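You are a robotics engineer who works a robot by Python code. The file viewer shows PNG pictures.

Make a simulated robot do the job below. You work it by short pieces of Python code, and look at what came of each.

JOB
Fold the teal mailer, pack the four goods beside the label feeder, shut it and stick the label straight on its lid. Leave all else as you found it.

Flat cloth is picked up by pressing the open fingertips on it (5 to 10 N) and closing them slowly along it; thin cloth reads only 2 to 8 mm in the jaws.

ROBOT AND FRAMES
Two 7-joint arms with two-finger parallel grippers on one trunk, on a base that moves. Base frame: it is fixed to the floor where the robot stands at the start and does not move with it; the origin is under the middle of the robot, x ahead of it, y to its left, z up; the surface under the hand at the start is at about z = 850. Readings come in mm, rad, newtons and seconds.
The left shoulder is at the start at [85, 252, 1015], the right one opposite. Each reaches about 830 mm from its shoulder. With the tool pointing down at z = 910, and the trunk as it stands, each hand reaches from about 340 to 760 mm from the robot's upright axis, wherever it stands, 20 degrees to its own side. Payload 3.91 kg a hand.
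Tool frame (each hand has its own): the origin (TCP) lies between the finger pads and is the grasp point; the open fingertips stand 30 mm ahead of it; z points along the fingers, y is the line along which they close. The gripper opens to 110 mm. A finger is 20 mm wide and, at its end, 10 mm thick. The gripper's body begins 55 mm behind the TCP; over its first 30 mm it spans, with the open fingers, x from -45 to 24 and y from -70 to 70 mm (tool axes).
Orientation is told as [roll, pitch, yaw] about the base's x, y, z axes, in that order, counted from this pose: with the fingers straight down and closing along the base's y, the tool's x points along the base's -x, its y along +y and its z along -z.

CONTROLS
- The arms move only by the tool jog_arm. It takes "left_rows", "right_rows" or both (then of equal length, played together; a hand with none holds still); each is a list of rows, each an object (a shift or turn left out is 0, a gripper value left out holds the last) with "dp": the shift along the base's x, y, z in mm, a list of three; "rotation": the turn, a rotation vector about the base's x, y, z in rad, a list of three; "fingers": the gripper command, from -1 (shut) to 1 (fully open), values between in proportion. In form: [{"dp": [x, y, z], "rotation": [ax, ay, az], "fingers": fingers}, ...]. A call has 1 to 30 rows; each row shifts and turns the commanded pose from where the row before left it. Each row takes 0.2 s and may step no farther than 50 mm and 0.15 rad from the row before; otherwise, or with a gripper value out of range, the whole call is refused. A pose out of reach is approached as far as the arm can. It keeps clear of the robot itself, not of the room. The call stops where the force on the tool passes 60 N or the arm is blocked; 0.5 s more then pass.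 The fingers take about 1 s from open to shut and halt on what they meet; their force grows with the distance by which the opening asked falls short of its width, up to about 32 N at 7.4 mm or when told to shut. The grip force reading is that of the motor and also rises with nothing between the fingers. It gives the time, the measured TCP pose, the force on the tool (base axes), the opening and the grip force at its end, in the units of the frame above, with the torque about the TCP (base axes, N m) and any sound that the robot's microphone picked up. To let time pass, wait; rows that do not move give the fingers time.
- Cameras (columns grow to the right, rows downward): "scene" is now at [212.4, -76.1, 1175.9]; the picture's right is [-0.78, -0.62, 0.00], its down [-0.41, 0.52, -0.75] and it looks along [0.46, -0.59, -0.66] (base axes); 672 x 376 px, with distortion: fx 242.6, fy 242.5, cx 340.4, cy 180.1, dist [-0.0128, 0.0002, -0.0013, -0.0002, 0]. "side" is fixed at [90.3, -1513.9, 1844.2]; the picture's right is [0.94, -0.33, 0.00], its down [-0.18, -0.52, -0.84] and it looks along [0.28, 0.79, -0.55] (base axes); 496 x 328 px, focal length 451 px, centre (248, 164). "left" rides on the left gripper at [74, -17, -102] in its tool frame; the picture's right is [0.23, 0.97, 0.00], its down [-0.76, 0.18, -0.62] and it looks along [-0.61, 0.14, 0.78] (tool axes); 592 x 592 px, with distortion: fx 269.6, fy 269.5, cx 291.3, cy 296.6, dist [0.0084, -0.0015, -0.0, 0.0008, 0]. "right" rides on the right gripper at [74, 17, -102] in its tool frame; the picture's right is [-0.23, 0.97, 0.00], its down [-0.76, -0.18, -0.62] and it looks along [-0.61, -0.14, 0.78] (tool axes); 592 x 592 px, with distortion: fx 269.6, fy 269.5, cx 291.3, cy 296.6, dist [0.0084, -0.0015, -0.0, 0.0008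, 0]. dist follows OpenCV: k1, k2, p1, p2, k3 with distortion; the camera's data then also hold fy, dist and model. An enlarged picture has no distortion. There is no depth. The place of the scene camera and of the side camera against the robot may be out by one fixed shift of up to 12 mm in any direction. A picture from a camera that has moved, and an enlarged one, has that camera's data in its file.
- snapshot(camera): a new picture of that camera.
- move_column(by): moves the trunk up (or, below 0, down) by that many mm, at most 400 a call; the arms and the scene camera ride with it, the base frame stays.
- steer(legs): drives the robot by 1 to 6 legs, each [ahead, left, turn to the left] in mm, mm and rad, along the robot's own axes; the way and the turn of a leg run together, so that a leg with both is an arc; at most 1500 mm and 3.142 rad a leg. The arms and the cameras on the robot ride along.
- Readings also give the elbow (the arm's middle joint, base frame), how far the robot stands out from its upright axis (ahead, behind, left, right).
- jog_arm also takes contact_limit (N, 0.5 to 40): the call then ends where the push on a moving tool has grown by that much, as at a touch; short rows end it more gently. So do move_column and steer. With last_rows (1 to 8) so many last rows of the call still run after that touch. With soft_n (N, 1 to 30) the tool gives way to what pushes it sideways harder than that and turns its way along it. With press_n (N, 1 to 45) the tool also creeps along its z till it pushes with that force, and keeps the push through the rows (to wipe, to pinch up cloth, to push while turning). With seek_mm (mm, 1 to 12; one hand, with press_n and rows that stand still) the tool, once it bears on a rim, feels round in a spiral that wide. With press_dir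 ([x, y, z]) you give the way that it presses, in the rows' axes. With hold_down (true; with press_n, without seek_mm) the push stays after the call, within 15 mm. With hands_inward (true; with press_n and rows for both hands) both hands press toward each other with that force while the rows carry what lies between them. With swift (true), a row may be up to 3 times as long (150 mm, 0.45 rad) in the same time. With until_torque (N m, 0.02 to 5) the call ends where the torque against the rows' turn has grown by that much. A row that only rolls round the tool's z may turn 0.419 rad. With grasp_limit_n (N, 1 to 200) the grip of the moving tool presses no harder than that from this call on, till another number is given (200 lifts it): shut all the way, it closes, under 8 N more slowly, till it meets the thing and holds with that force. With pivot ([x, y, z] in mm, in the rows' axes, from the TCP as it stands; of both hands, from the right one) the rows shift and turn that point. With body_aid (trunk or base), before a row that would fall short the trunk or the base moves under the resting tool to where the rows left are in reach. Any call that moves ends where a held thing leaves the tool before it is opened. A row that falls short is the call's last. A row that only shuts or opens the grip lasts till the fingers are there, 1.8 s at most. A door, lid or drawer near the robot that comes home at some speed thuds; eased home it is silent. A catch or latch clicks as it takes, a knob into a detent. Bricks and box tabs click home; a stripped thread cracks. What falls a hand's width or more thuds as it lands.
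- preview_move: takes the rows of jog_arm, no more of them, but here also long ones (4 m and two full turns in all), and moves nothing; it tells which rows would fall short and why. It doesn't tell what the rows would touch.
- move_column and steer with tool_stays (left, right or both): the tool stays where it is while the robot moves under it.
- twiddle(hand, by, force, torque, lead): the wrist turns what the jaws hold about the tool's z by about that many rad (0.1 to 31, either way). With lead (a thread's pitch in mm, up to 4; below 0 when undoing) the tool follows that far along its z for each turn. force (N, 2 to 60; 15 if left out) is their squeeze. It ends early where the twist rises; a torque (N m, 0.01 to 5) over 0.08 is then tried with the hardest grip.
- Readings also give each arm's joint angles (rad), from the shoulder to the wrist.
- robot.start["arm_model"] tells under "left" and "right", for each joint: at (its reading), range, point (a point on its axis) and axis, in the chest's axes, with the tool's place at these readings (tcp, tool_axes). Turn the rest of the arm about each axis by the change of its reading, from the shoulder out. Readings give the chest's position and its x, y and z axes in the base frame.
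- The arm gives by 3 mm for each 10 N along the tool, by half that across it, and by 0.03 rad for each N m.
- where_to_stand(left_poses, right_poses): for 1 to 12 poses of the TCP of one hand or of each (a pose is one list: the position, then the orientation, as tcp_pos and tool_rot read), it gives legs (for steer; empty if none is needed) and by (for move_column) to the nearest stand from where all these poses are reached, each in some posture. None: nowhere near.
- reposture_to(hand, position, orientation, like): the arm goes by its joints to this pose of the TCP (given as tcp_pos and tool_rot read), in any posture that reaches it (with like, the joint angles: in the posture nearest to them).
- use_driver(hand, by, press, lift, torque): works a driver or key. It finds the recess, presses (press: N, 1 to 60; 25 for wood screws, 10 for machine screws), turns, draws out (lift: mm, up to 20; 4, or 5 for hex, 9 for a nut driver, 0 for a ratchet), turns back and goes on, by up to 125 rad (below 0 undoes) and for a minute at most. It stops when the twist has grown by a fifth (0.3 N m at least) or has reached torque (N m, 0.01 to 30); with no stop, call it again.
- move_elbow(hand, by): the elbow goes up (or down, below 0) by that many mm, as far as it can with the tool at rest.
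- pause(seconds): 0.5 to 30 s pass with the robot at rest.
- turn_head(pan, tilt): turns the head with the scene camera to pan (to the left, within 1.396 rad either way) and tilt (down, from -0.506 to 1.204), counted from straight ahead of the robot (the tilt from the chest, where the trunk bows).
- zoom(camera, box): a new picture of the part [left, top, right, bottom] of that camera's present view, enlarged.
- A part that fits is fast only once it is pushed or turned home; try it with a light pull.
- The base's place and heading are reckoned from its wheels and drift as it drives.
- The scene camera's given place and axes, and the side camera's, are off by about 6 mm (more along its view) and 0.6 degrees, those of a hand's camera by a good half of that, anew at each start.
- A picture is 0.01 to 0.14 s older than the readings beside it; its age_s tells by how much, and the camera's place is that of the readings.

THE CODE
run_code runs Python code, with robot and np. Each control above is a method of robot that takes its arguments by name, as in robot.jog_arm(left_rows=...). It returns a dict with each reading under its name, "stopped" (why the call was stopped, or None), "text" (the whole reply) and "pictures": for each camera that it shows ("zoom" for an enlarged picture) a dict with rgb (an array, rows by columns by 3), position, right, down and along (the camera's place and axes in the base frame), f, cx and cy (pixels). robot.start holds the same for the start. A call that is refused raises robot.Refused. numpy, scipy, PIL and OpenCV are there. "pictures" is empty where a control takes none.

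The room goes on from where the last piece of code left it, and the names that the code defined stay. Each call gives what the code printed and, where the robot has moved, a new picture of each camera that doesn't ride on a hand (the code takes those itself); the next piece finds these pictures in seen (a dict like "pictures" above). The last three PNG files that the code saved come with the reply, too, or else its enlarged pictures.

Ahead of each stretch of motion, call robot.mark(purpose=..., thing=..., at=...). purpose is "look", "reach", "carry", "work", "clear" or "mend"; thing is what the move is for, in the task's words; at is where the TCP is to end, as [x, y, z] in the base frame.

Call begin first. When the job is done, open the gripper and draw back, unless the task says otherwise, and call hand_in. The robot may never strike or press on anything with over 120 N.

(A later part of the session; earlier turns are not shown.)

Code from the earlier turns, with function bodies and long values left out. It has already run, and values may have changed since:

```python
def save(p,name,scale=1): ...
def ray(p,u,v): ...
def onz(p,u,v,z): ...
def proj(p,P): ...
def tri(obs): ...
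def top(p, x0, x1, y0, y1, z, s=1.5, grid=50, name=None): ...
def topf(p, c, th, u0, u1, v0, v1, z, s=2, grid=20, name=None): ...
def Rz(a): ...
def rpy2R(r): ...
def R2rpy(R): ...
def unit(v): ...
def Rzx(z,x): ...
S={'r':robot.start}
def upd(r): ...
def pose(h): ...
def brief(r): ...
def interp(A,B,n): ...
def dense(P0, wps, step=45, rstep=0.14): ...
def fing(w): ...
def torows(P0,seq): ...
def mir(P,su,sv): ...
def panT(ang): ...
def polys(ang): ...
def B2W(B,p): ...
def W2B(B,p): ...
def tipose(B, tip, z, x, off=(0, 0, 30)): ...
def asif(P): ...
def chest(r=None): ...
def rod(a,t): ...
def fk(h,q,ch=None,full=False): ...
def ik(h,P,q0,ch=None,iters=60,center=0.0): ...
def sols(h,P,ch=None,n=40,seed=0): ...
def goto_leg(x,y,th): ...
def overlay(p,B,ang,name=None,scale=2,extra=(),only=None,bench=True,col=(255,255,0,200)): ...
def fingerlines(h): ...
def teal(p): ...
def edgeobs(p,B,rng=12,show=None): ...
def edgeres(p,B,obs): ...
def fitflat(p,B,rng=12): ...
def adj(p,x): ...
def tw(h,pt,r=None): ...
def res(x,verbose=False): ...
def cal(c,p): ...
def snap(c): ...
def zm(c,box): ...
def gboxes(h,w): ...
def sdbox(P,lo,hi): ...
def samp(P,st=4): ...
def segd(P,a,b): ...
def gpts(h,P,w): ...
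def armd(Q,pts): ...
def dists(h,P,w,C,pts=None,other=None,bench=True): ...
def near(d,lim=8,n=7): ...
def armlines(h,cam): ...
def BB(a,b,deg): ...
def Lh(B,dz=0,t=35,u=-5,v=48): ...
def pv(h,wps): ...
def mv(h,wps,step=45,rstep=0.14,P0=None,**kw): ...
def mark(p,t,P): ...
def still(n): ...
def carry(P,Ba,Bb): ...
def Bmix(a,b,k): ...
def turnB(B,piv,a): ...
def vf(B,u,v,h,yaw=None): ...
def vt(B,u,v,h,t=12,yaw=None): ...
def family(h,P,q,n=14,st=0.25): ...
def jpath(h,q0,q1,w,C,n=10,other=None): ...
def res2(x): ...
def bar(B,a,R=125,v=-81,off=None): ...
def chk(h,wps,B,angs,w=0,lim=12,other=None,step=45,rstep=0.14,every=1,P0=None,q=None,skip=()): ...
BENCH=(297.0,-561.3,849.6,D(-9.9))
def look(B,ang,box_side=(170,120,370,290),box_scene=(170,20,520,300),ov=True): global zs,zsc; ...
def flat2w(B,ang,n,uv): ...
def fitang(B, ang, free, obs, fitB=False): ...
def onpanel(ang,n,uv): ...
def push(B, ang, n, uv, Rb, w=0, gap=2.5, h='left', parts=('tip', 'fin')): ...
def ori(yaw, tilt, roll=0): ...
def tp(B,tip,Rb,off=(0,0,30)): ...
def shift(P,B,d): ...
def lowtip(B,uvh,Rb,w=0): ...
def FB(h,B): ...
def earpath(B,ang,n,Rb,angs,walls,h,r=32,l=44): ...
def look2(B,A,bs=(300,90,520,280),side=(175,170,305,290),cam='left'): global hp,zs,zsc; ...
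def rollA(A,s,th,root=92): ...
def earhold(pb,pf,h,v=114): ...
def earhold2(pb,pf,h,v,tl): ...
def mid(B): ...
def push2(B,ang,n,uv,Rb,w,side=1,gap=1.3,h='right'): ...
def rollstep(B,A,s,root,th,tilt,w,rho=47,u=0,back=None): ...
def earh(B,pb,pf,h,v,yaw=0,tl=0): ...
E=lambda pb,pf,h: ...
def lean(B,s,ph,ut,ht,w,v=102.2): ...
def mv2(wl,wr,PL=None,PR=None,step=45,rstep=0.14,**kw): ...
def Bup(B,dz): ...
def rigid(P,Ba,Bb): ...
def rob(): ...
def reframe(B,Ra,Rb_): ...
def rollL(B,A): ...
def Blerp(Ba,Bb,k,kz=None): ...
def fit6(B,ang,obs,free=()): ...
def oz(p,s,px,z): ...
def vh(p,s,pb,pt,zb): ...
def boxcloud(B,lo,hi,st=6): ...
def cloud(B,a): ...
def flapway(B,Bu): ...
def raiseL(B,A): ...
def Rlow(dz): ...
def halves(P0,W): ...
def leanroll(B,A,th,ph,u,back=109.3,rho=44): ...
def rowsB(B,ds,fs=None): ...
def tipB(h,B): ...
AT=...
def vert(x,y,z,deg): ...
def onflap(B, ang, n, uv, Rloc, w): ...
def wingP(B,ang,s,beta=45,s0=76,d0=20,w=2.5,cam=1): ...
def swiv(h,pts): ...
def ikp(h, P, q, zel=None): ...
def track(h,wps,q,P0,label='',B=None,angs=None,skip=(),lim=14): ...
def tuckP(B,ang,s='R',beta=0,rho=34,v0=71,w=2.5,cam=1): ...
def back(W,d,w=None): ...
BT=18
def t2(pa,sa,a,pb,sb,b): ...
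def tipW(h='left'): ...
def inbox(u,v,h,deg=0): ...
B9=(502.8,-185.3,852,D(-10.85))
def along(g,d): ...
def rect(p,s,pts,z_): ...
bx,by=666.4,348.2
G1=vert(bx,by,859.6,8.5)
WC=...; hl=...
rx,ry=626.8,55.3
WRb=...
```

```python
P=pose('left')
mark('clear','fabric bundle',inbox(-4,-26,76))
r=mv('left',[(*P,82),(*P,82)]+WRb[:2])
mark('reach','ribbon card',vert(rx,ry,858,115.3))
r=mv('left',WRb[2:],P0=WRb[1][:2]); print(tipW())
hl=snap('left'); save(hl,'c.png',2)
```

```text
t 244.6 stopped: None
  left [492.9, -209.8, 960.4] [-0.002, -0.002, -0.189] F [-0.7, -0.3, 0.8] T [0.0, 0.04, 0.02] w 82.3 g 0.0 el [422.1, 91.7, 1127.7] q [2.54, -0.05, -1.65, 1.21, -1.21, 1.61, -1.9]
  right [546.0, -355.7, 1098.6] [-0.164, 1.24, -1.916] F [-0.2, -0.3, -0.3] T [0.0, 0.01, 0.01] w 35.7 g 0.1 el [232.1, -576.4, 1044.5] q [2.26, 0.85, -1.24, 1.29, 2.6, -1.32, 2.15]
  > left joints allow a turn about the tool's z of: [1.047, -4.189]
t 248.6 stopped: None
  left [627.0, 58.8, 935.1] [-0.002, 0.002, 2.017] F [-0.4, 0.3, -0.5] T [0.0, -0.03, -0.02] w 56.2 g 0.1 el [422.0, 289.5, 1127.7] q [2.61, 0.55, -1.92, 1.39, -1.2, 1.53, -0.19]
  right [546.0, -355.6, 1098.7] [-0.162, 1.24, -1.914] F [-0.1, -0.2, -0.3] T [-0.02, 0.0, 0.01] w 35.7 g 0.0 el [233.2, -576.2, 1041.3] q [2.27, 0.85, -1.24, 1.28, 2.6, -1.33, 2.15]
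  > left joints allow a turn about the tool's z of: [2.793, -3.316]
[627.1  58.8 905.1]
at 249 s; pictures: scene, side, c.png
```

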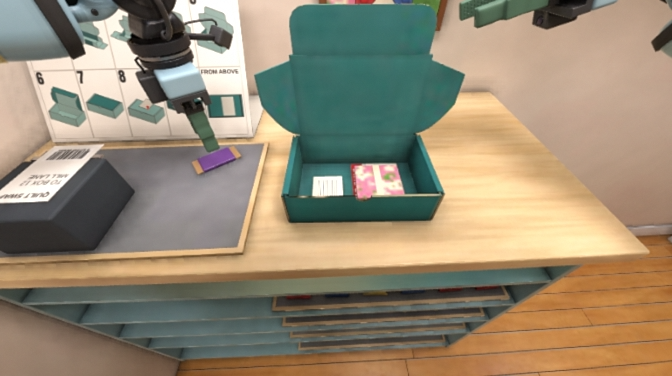

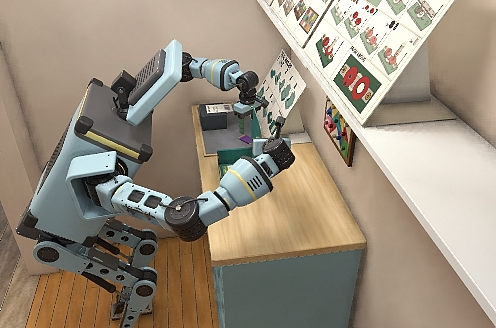

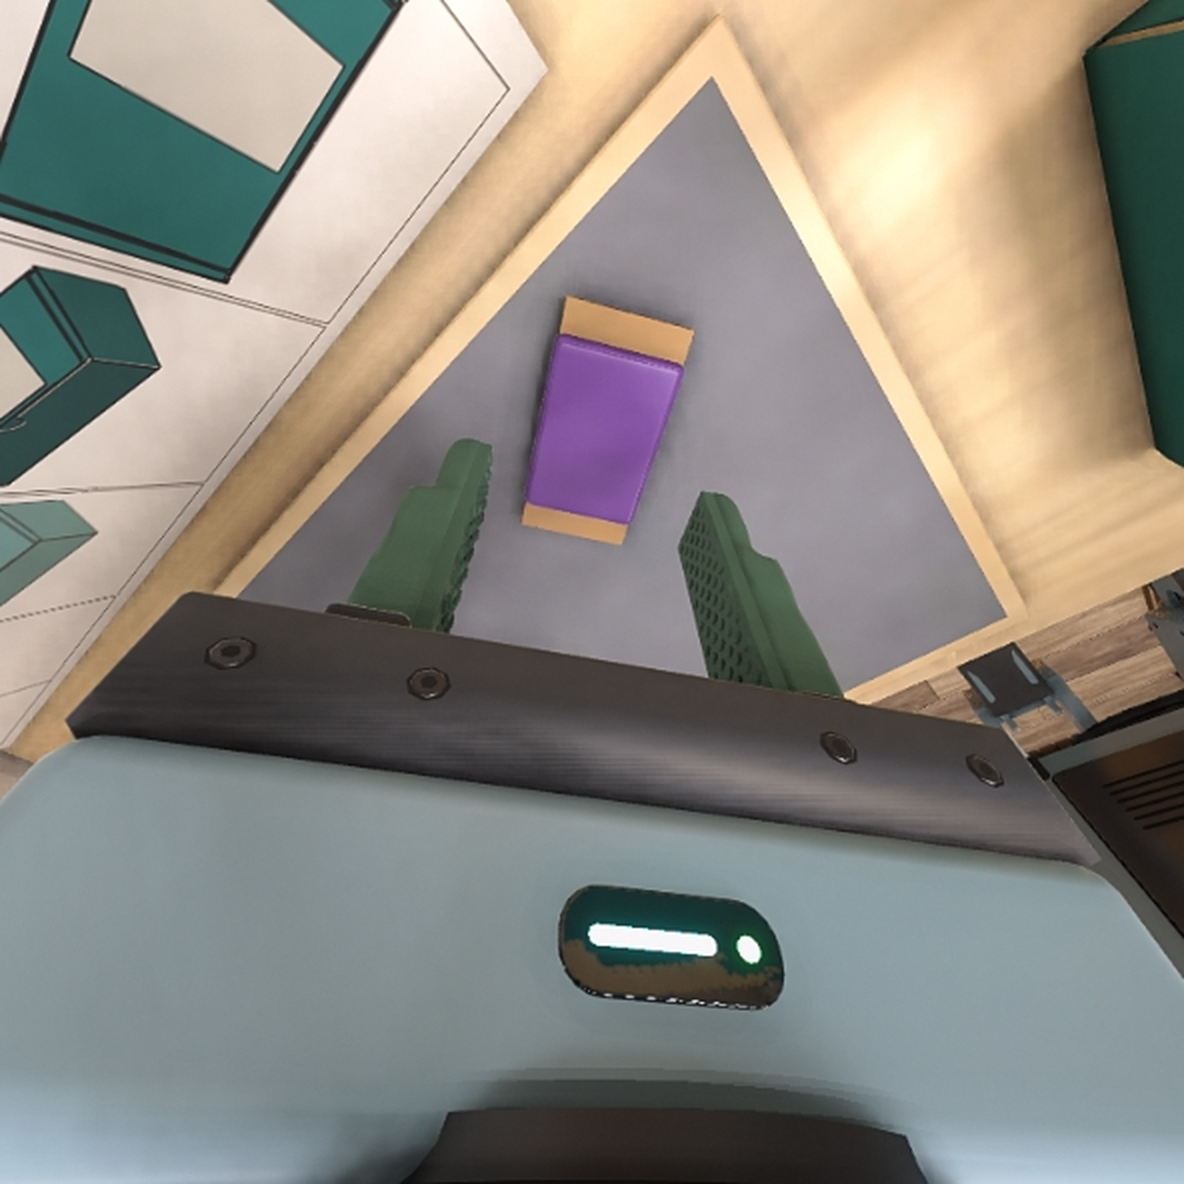

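```python
zsheet=zm('scene',(165,85,255,135)); save(zsheet,'a.png',2)
C=rect(hl,2,[(566,296),(694,331),(622,545),(522,524)],860.5); c=C.mean(0); dg=np.degrees(np.arctan2(*(C[2]+C[3]-C[0]-C[1])[1::-1]))
G1=vert(c[0],c[1],858.3,dg)
r=mv('left',[(*vert(c[0],c[1],880,dg),54,14),(*vert(c[0],c[1],865,dg),54,10),(*G1,54,3.4)]); print(tipW())
hl=snap('left'); save(hl,'c.png',1.5)
```

```text
[[662.2, 31.0], [626.1, 14.1], [592.0, 86.2], [628.2, 103.1]] c [627.1  58.6 860.5] [np.float64(79.8), np.float64(39.8), np.float64(79.8), np.float64(39.9)] dir 115.3
t 250.4 stopped: None
  left [628.0, 58.4, 888.6] [0.005, -0.006, 2.011] F [0.4, -0.1, 0.7] T [-0.03, -0.01, 0.04] w 54.5 g 0.1 el [429.8, 291.4, 1109.8] q [2.53, 0.56, -1.96, 1.42, -1.24, 1.44, -0.18]
  right [545.9, -355.7, 1098.8] [-0.162, 1.24, -1.914] F [1.1, 0.1, -0.1] T [0.04, -0.01, -0.02] w 35.7 g 0.0 el [232.1, -575.5, 1040.7] q [2.26, 0.85, -1.24, 1.29, 2.6, -1.32, 2.15]
  > left joints allow a turn about the tool's z of: [2.793, -3.316]
[627.8  58.5 858.6]
at 250 s; pictures: scene, side, a.png, c.png
```

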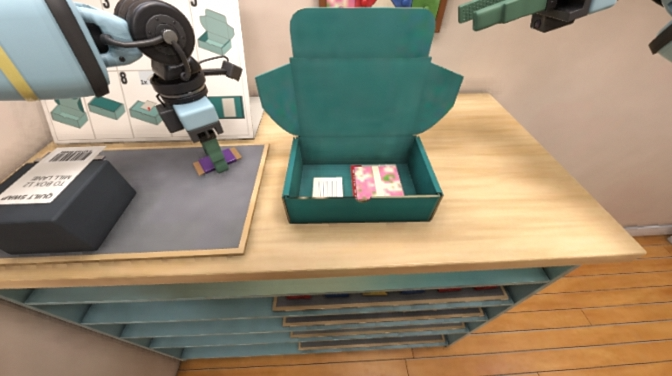

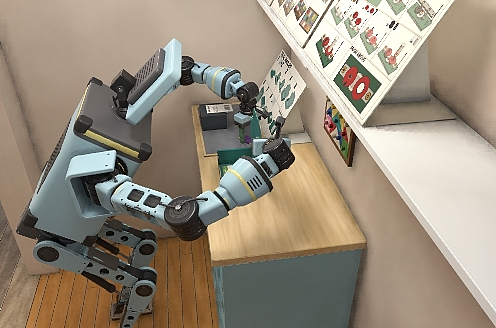

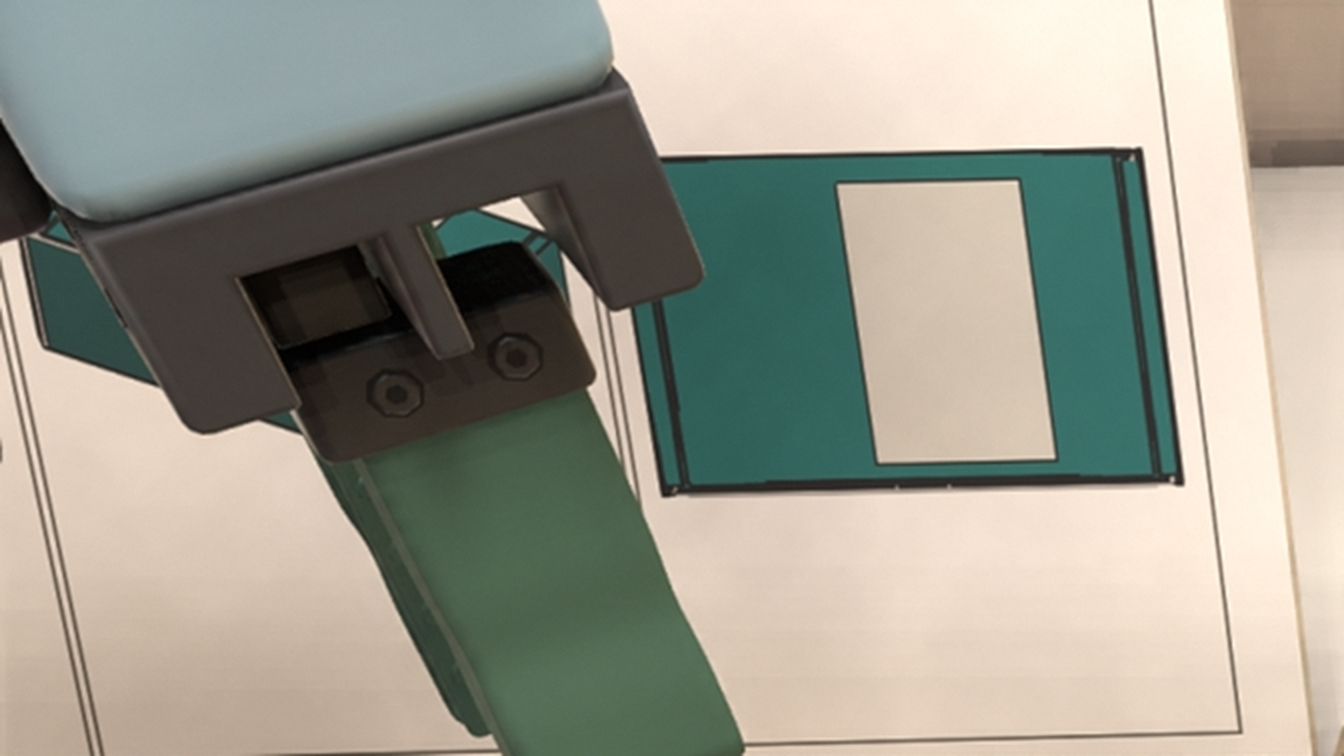

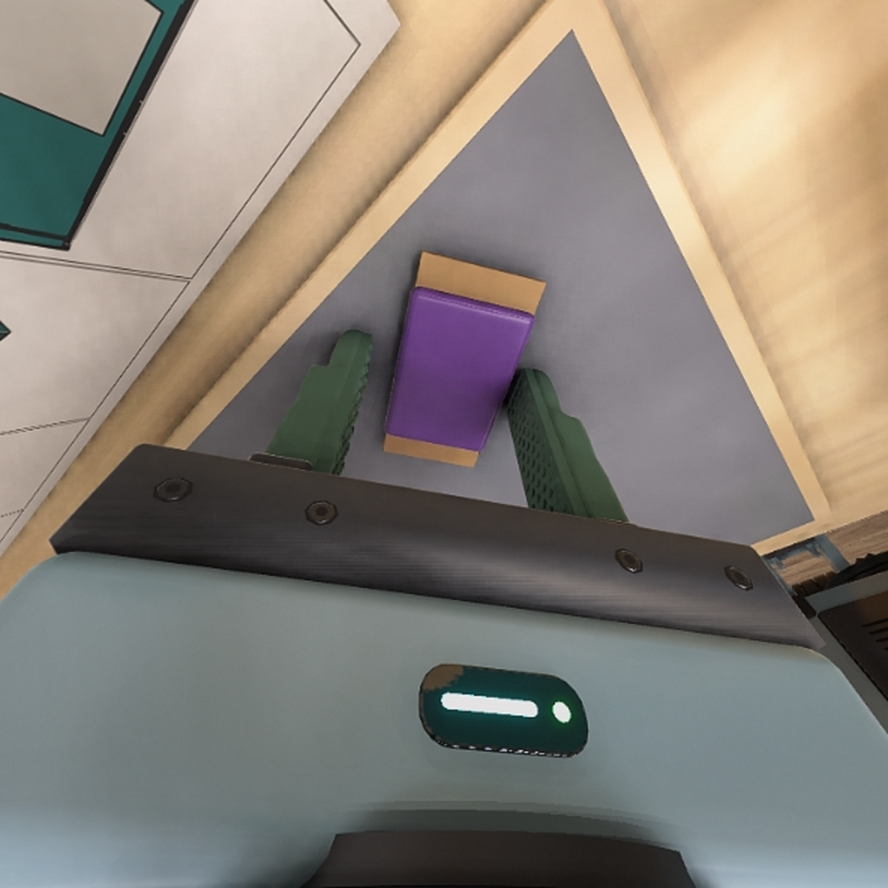

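```python
G2=(G1[0]+[-1.2,-0.5,-0.4],G1[1])
r=mv('left',[(*G2,45),(*G2,0),(*G2,0),(*G2,0)],P0=G1,grasp_limit_n=12)
print(S['r']['left_width'])
if 35<S['r']['left_width']<45:
    mark('carry','ribbon card',inbox(-10,47,9,90))
    WC=[(*vert(c[0]-2,c[1],872,dg),None,8),(*inbox(60,248,60,120),None,25),(*inbox(14,205,90,106),None,30),(*inbox(-12,130,92,95),None,32),(*inbox(-12,58,82,90),None,28),(*inbox(-10,47,52,90),None,16)]
    chk('left',[w_[:2] for w_ in WC]+[inbox(-10,47,9,90)],B9,AT,w=41,lim=18,every=2,other=('right',pose('right'),36))
    r=mv('left',WC,P0=G2); tipB('left',B9)
    hl=snap('left'); overlay(hl,B9,AT,'c.png',1.5,bench=False,only=['base','front','inL','back'])
```

```text
t 252.5 stopped: None
  left [626.4, 56.8, 888.2] [0.002, -0.005, 2.008] F [-0.5, 0.0, -0.3] T [-0.01, -0.04, 0.0] w 41.4 g 9.1 el [430.6, 290.2, 1107.2] q [2.53, 0.56, -1.95, 1.42, -1.24, 1.44, -0.18]
  right [545.9, -355.7, 1098.7] [-0.162, 1.24, -1.916] F [-0.5, 0.8, 0.4] T [-0.01, 0.01, 0.0] w 35.7 g 0.1 el [232.1, -575.5, 1040.7] q [2.26, 0.85, -1.24, 1.29, 2.6, -1.32, 2.15]
  > left joints allow a turn about the tool's z of: [2.793, -3.316]
41.4
1 [ 74. 263.  20.] q [2.6, 0.6, -1.9, 1.4, -1.2, 1.5, -0.2]  
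2 [ 60. 248.  60.] q [2.6, 0.6, -1.9, 1.5, -1.2, 1.5, -0.2]  
4 [ 14. 205.  90.] q [2.7, 0.5, -1.8, 1.6, -1.1, 1.6, -0.3]  
6 [-12. 130.  92.] q [2.7, 0.4, -1.8, 1.6, -1.1, 1.5, -0.3]  
8 [-12.  58.  82.] q [2.6, 0.2, -1.8, 1.5, -1.1, 1.5, -0.3]  
9 [-10.  47.  52.] q [2.6, 0.2, -1.8, 1.5, -1.2, 1.5, -0.3]  
10 [-10.  47.   9.] q [2.5, 0.2, -1.8, 1.5, -1.2, 1.4, -0.3]  tip+/base:9 tip-/base:9 tip+/bench:11 tip-/bench:11 body/lid:18
t 256.2 stopped: None
  left [503.3, -138.9, 935.6] [0.004, 0.003, 1.381] F [0.4, 0.9, 0.0] T [-0.02, 0.01, -0.04] w 41.4 g 9.9 el [429.4, 160.4, 1145.3] q [2.6, 0.16, -1.8, 1.48, -1.14, 1.47, -0.34]
  right [545.9, -355.6, 1098.8] [-0.162, 1.24, -1.914] F [0.1, -0.2, 0.6] T [-0.02, -0.01, 0.03] w 35.7 g 0.1 el [233.2, -576.0, 1046.5] q [2.26, 0.85, -1.24, 1.28, 2.6, -1.33, 2.15]
  > left joints allow a turn about the tool's z of: [2.618, -3.491]
left tip [-8.4 45.6 53.6] palm edge [ -8.   22.3 138.7] F [0.2 1.  0. ] T [-0.02  0.01 -0.04] w 41.4
at 256 s; pictures: scene, side, c.png
```

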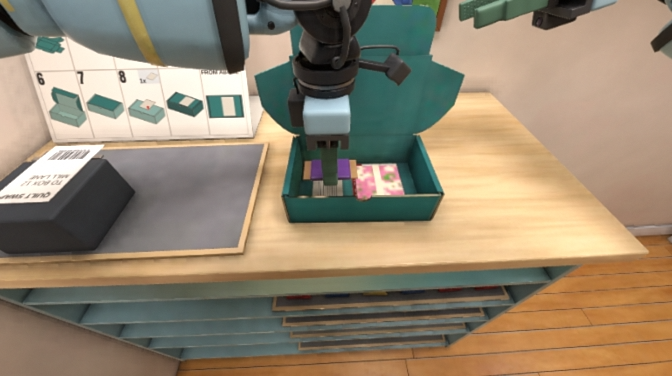

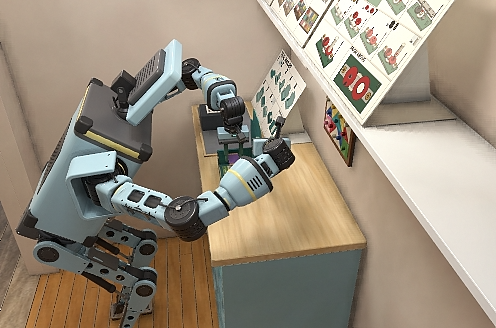

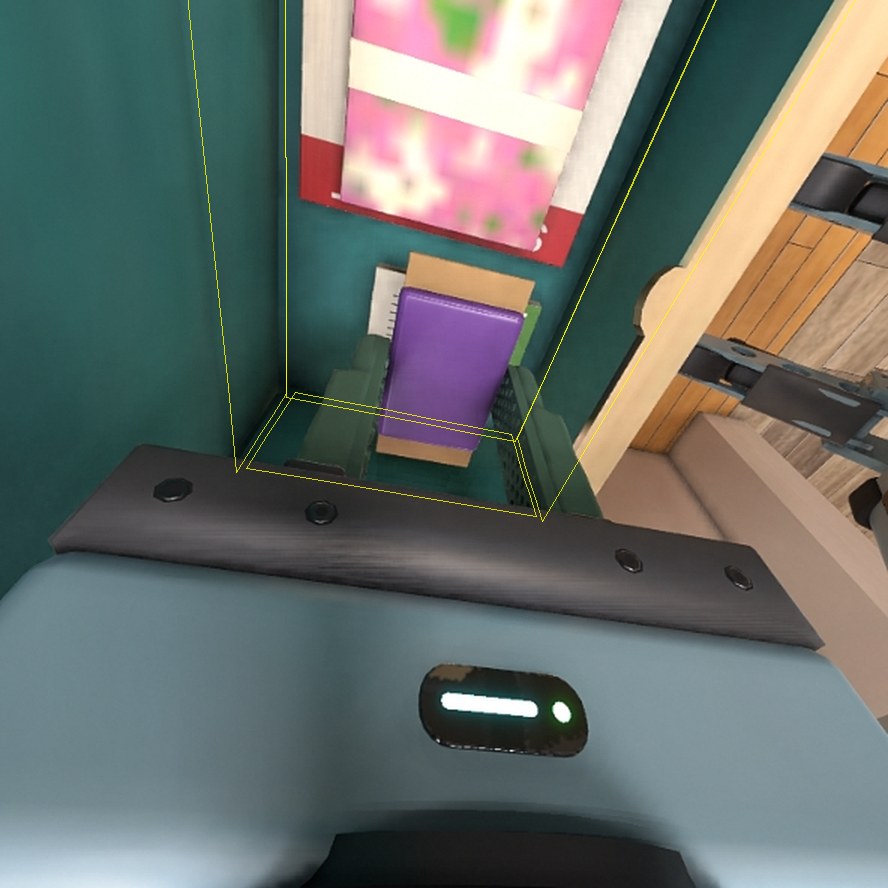

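```python
r=mv('left',[(*inbox(-10,48.5,30,90),None,12),(*inbox(-10,48.5,13,90),None,9)],P0=WC[-1][:2])
r=mv('left',[inbox(-10,48.5,3,90)],P0=inbox(-10,48.5,13,90),step=1.5,contact_limit=2.5); tipB('left',B9)
hl=snap('left'); save(hl,'c.png',1.5)
hr=snap('right'); overlay(hr,B9,AT,'a.png',1.5,bench=False,only=['base','lid','tuck','wingR','sideR'])
zsc=zm('scene',(230,0,490,150)); overlay(zsc,B9,AT,'b.png',2,bench=False,only=['lid','tuck','wingR','wingL'])
```

```text
t 257.4 stopped: None
  left [502.7, -137.7, 895.9] [0.0, -0.006, 1.38] F [-0.9, -0.2, 0.9] T [0.02, 0.0, 0.01] w 41.4 g 9.7 el [438.7, 159.7, 1123.1] q [2.55, 0.17, -1.83, 1.51, -1.2, 1.41, -0.32]
  right [545.9, -355.7, 1098.7] [-0.162, 1.24, -1.914] F [-0.4, 0.0, 0.2] T [0.0, 0.01, 0.02] w 35.7 g 0.1 el [233.2, -576.0, 1046.5] q [2.26, 0.85, -1.24, 1.28, 2.6, -1.33, 2.15]
  > left joints allow a turn about the tool's z of: [2.618, -3.665]
t 259.0 stopped: stopped in row 6 (left hand): the force on the tool changed by as much as was asked; the commanded pose now lies on the row's line, as far along as the tool got
  left [504.3, -138.1, 891.6] [0.0, -0.006, 1.38] F [0.1, 0.3, 1.6] T [-0.01, 0.02, 0.01] w 41.4 g 9.3 el [437.1, 158.1, 1120.6] q [2.54, 0.17, -1.84, 1.52, -1.2, 1.4, -0.31]
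  right [545.8, -355.7, 1098.7] [-0.162, 1.24, -1.916] F [0.1, -0.9, 0.2] T [-0.01, -0.01, 0.01] w 35.7 g 0.1 el [233.2, -576.0, 1046.5] q [2.26, 0.85, -1.24, 1.28, 2.6, -1.33, 2.15]
  > left joints allow a turn about the tool's z of: [2.618, -3.665]
  > stopped in row 6 (left hand): the force on the tool changed by as much as was asked; the commanded pose now lies on the row's line, as far along as the tool got
left tip [-7.4 46.8  9.6] palm edge [-7.4 22.8 94.5] F [0.  0.3 1.6] T [-0.01  0.02  0.01] w 41.4
at 259 s; pictures: scene, side, c.png, a.png, b.png
```

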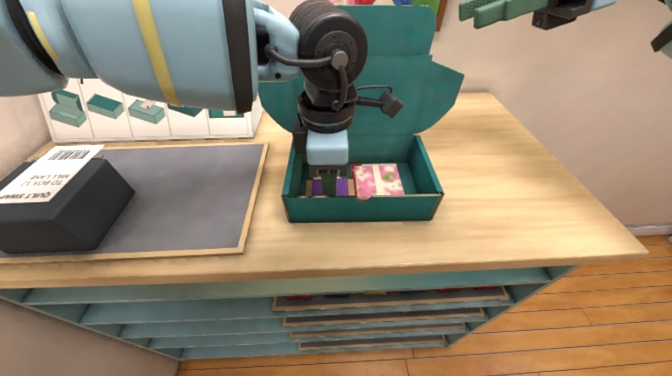

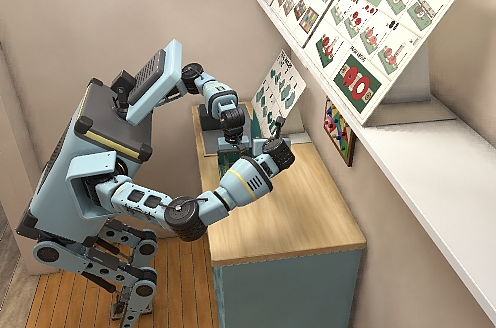

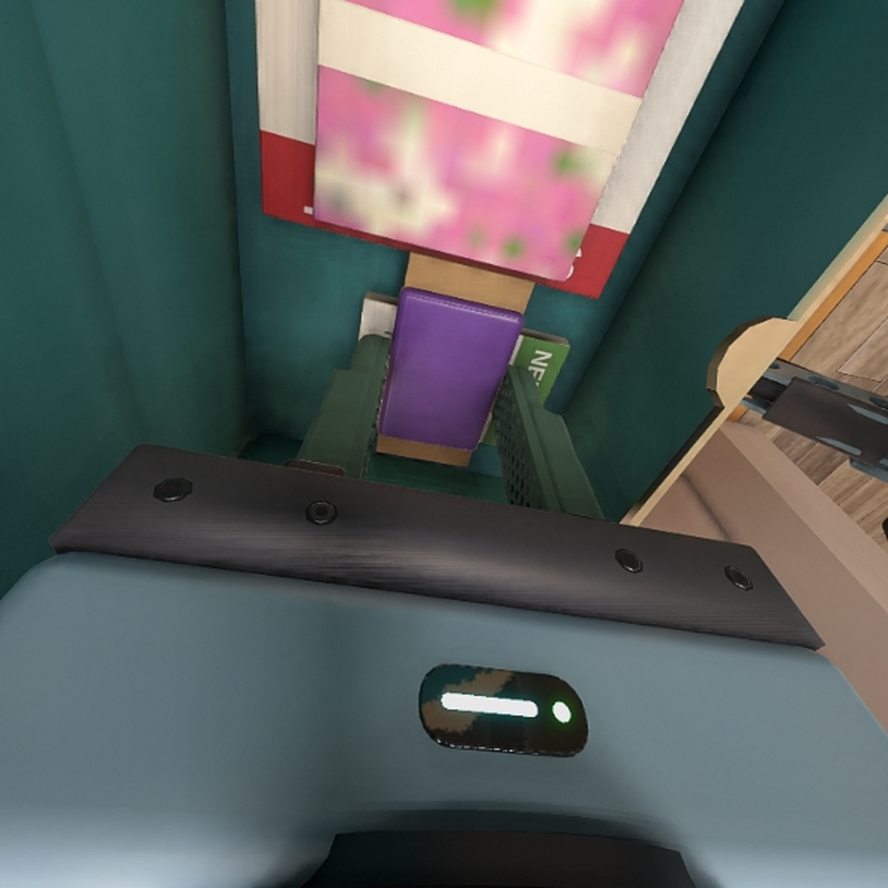

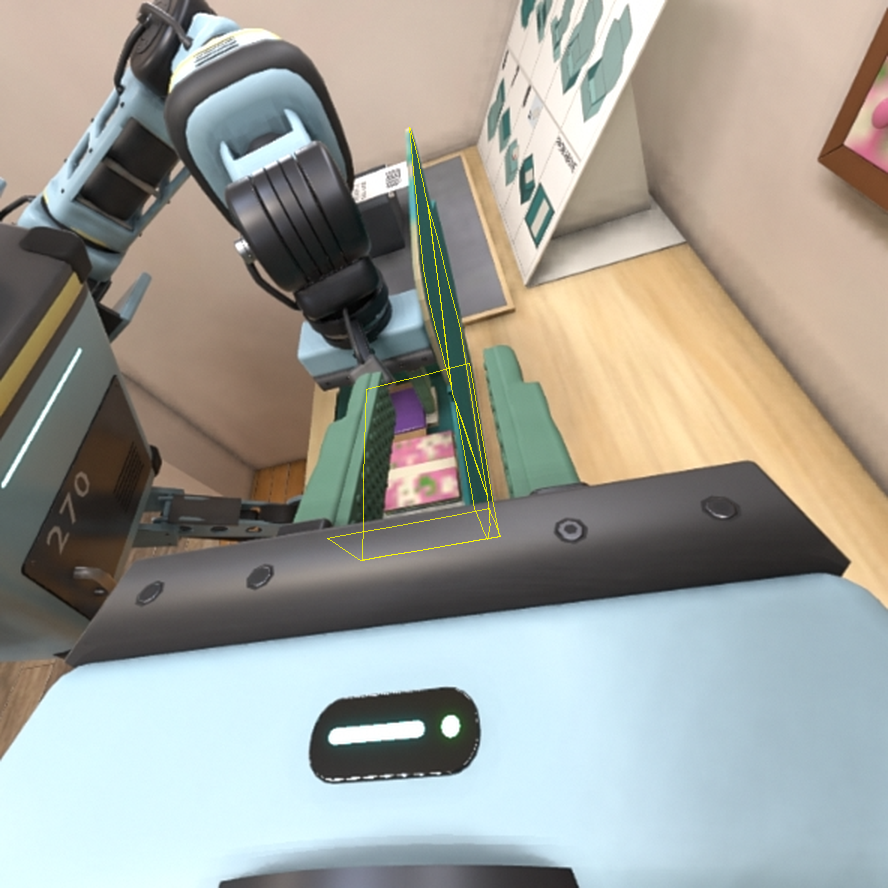

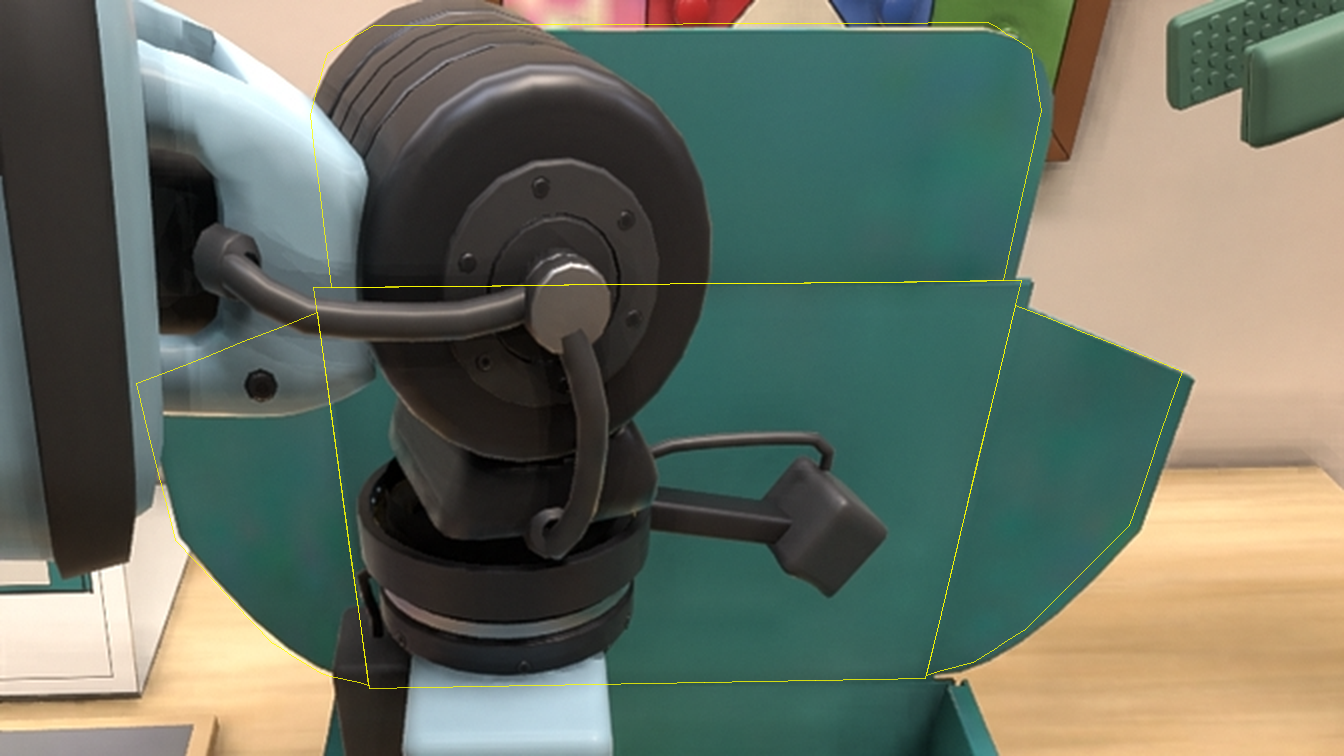

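```python
WgL=wingP(B9,AT,'L',cam=-1); WgLp=back(WgL,62,30)
print(np.round(Rz(-B9[3])@WgL[1],2), W2B(B9,WgLp[0]+WgLp[1]@[0,0,30]).round(1))
P=pose('left')
WL=[(*P,49),(*P,49),(*inbox(-8,48,36,90),49,14),(*inbox(-9,56,78,90),49,22),(*tp(B9,(-6,112,125),ori(-90,16,180)),36,35),(*tp(B9,(26,160,175),ori(-90,36,180)),30,35),(*WgLp,22)]
chk('left',[w_[:3] for w_ in WL[2:]],B9,AT,w=49,lim=16,every=1,other=('right',pose('right'),36)); print(len(dense(P,WL)))
```

```text
[[ 0.02 -1.   -0.02]
 [-0.71  0.   -0.71]
 [ 0.71  0.03 -0.71]] [ 70.1 159.6 181.4]
1 [-8. 48. 36.] q [2.6, 0.2, -1.8, 1.5, -1.2, 1.4, -0.3]  
2 [-9. 56. 78.] q [2.6, 0.2, -1.8, 1.5, -1.1, 1.5, -0.4]  
3 [ -8.  84. 101.] q [2.6, 0.4, -1.7, 1.6, -1.1, 1.5, -0.4]  
4 [ -6. 112. 125.] q [2.6, 0.5, -1.7, 1.6, -1.0, 1.4, -0.5]  
5 [  5. 128. 141.] q [2.6, 0.6, -1.6, 1.6, -1.0, 1.4, -0.5]  
6 [ 15. 144. 158.] q [2.6, 0.6, -1.6, 1.6, -1.0, 1.4, -0.6]  
7 [ 26. 160. 175.] q [2.5, 0.7, -1.5, 1.5, -0.9, 1.4, -0.7]  
8 [ 48. 160. 178.] q [2.5, 0.7, -1.5, 1.4, -0.9, 1.4, -0.8]  
9 [ 70. 160. 181.] q [2.5, 0.6, -1.5, 1.3, -0.8, 1.4, -0.8]  
15
at 259 s; pictures: none, as the robot has not moved
```

```python
mark('clear','ribbon card',inbox(-9,56,78,90))
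r=mv('left',WL[:4])
mark('reach','left wing of the lid',WgL)
r=mv('left',WL[4:],P0=WL[3][:2]); tipB('left',B9)
hl=snap('left'); overlay(hl,B9,AT,'c.png',2,bench=False,only=['base','lid','tuck','wingL','sideL'])
hr=snap('right'); overlay(hr,B9,AT,'a.png',2,bench=False,only=['base','lid','tuck','wingR','sideR'])
zsc=zm('scene',(225,0,495,230)); overlay(zsc,B9,AT,'b.png',2.4,bench=False,only=['lid','tuck','wingR','wingL','front'])
```

```text
t 260.9 stopped: None
  left [501.3, -127.3, 962.0] [0.002, 0.002, 1.379] F [-0.3, -0.1, 0.4] T [0.01, 0.0, 0.03] w 49.4 g 0.1 el [427.1, 169.9, 1151.3] q [2.63, 0.2, -1.75, 1.49, -1.13, 1.52, -0.35]
  right [545.8, -355.6, 1098.8] [-0.162, 1.24, -1.914] F [-0.7, -0.1, 0.0] T [-0.02, 0.0, 0.02] w 35.7 g 0.2 el [233.2, -576.0, 1046.5] q [2.26, 0.85, -1.24, 1.28, 2.6, -1.33, 2.15]
  > left joints allow a turn about the tool's z of: [2.618, -3.491]
t 263.3 stopped: None
  left [604.9, -18.2, 1053.4] [0.033, 0.787, 1.404] F [0.2, 0.8, 0.1] T [0.01, 0.0, 0.0] w 30.0 g 0.1 el [421.9, 316.7, 1090.6] q [2.44, 0.65, -1.46, 1.32, -0.83, 1.37, -0.84]
  right [545.9, -355.7, 1098.7] [-0.162, 1.24, -1.916] F [-0.1, -0.4, 0.5] T [-0.03, -0.01, 0.01] w 35.7 g 0.0 el [233.2, -574.3, 1046.2] q [2.26, 0.85, -1.24, 1.29, 2.6, -1.32, 2.15]
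  > left joints allow a turn about the tool's z of: [2.269, -4.189]
left tip [ 68.3 162.1 180.2] palm edge [ 70.1 205.7 256.9] F [0.  0.8 0.1] T [0.01 0.   0.  ] w 30.0
at 263 s; pictures: scene, side, c.png, a.png, b.png
```

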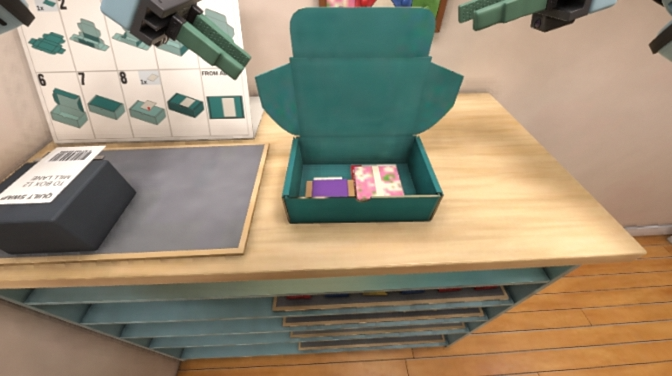

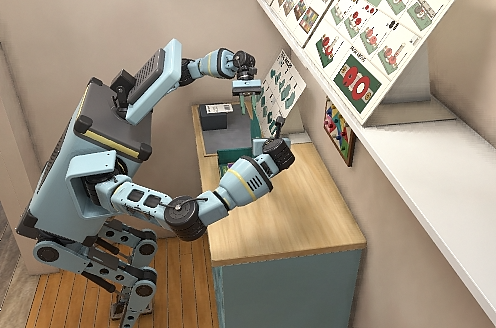

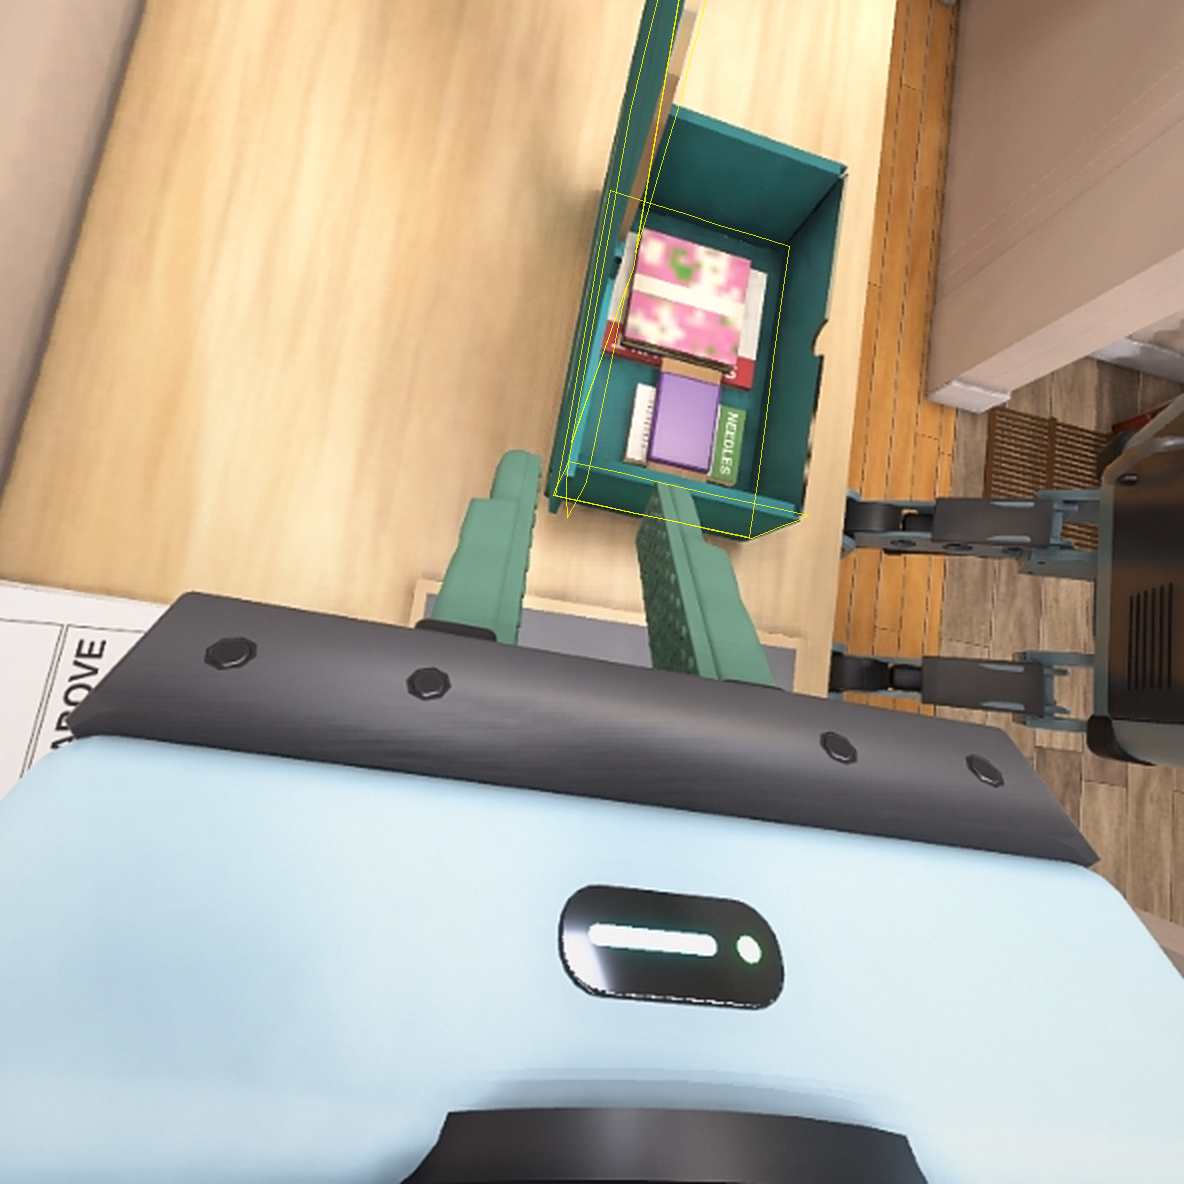

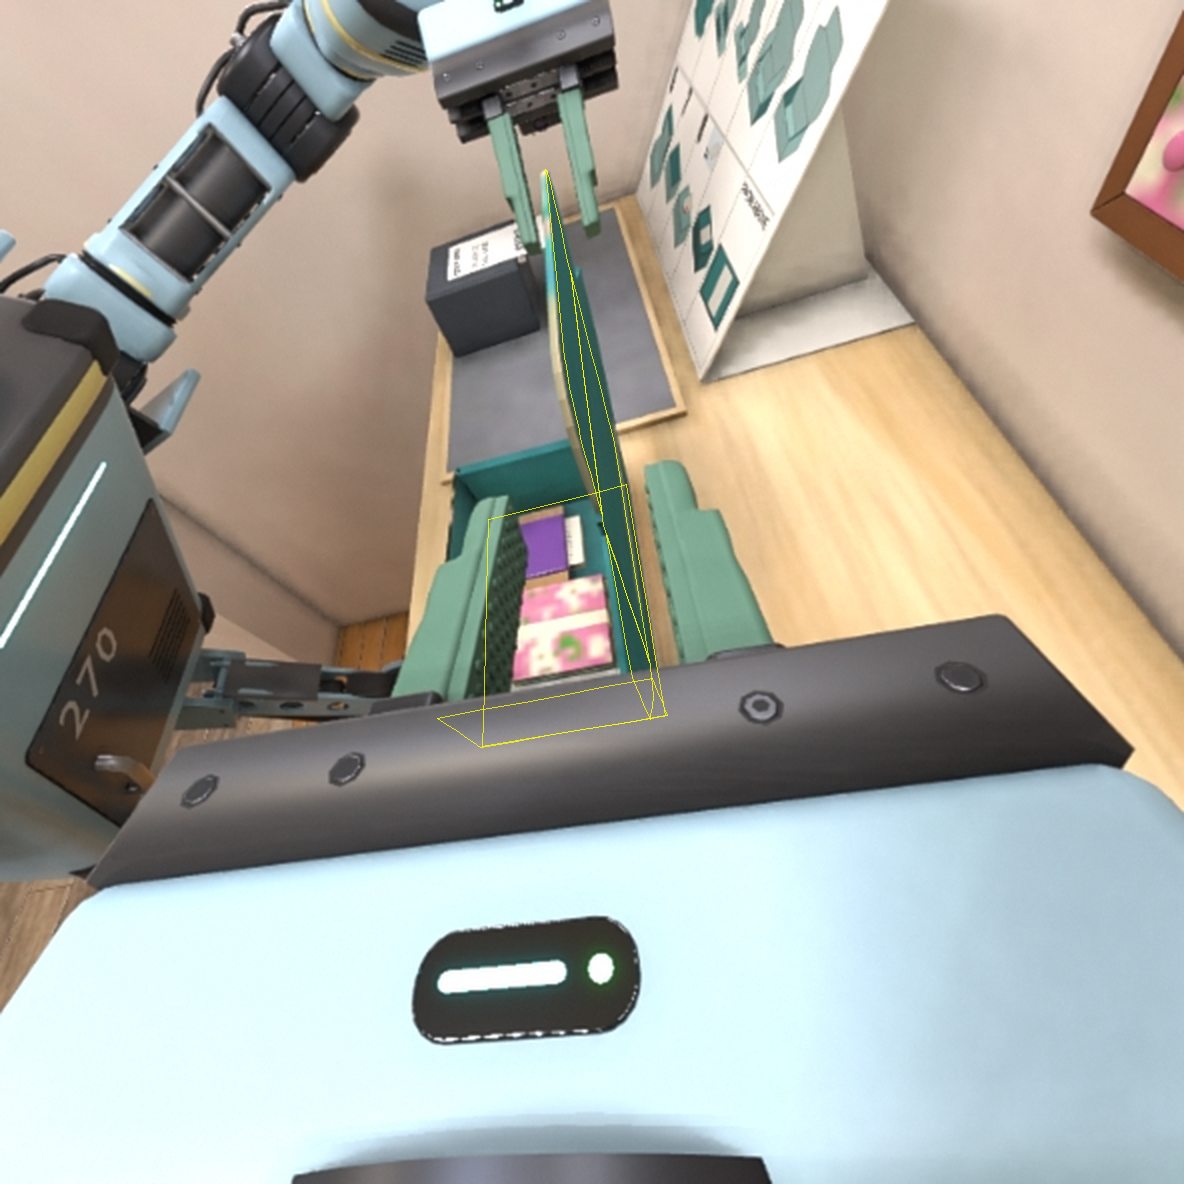

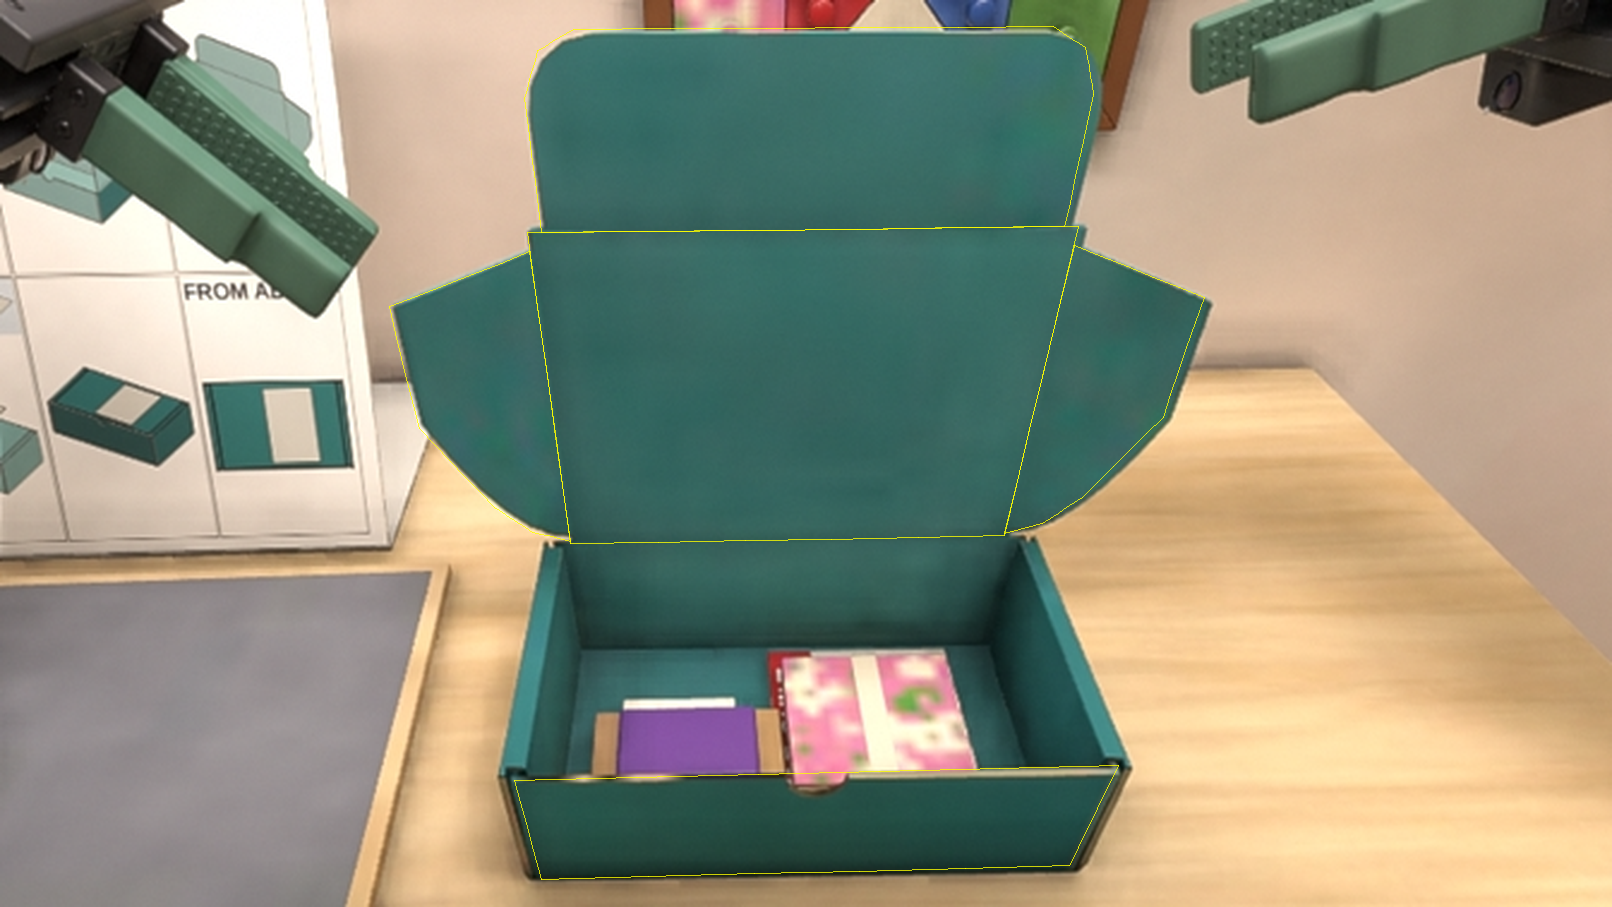

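```python
B9L=tuple(B2W(B9,[3.2,-0.5,0]))+(B9[3],); B9R=tuple(B2W(B9,[-0.5,-1,0]))+(B9[3],)
WgL=wingP(B9L,AT,'L',cam=-1); T0=tuckP(B9R,AT,'R',BT,30,cam=-1)
mark('reach','left wing and tuck flap of the lid',WgL)
r=mv2([(*back(WgL,42)[:2],26,11),(*back(WgL,10)[:2],20,16),(*WgL[:2],16,6)],[(*back(T0,36)[:2],30,13),(*back(T0,8)[:2],22,14),(*T0[:2],16,5)])
tipB('left',B9); tipB('right',B9)
hl=snap('left'); overlay(hl,B9L,AT,'c.png',1.5,bench=False,only=['base','lid','tuck','wingL','sideL'])
hr=snap('right'); overlay(hr,B9R,AT,'a.png',1.5,bench=False,only=['base','lid','tuck','wingR','sideR'])
zsc=zm('scene',(225,0,495,230)); overlay(zsc,B9,AT,'b.png',2,bench=False,only=['lid','tuck','wingR','wingL','front'])
```

```text
t 264.9 stopped: None
  left [598.6, -66.7, 1012.1] [0.035, 0.786, 1.404] F [-0.3, -0.3, -0.4] T [-0.01, 0.0, 0.0] w 16.1 g 0.0 el [437.4, 294.2, 1072.4] q [2.38, 0.58, -1.48, 1.36, -0.88, 1.25, -0.81]
  right [554.2, -296.6, 1080.5] [-0.191, 1.252, -1.945] F [-0.2, 0.4, -0.2] T [0.02, -0.01, 0.03] w 16.4 g 0.1 el [250.4, -563.4, 1027.3] q [2.18, 0.78, -1.18, 1.39, 2.52, -1.19, 2.23]
  > left joints allow a turn about the tool's z of: [2.269, -4.363]
  > right joints allow a turn about the tool's z of: [0.873, -5.411]
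left tip [ 71.2 113.3 138.9] palm edge [ 73.2 156.8 215.6] F [-0.2 -0.4 -0.4] T [-0.01 -0.    0.  ] w 16.1
right tip [ 71.  -71.1 219.3] palm edge [  73.6 -144.7  267.7] F [-0.3  0.4 -0.2] T [ 0.02 -0.01  0.03] w 16.4
at 265 s; pictures: scene, side, c.png, a.png, b.png
```

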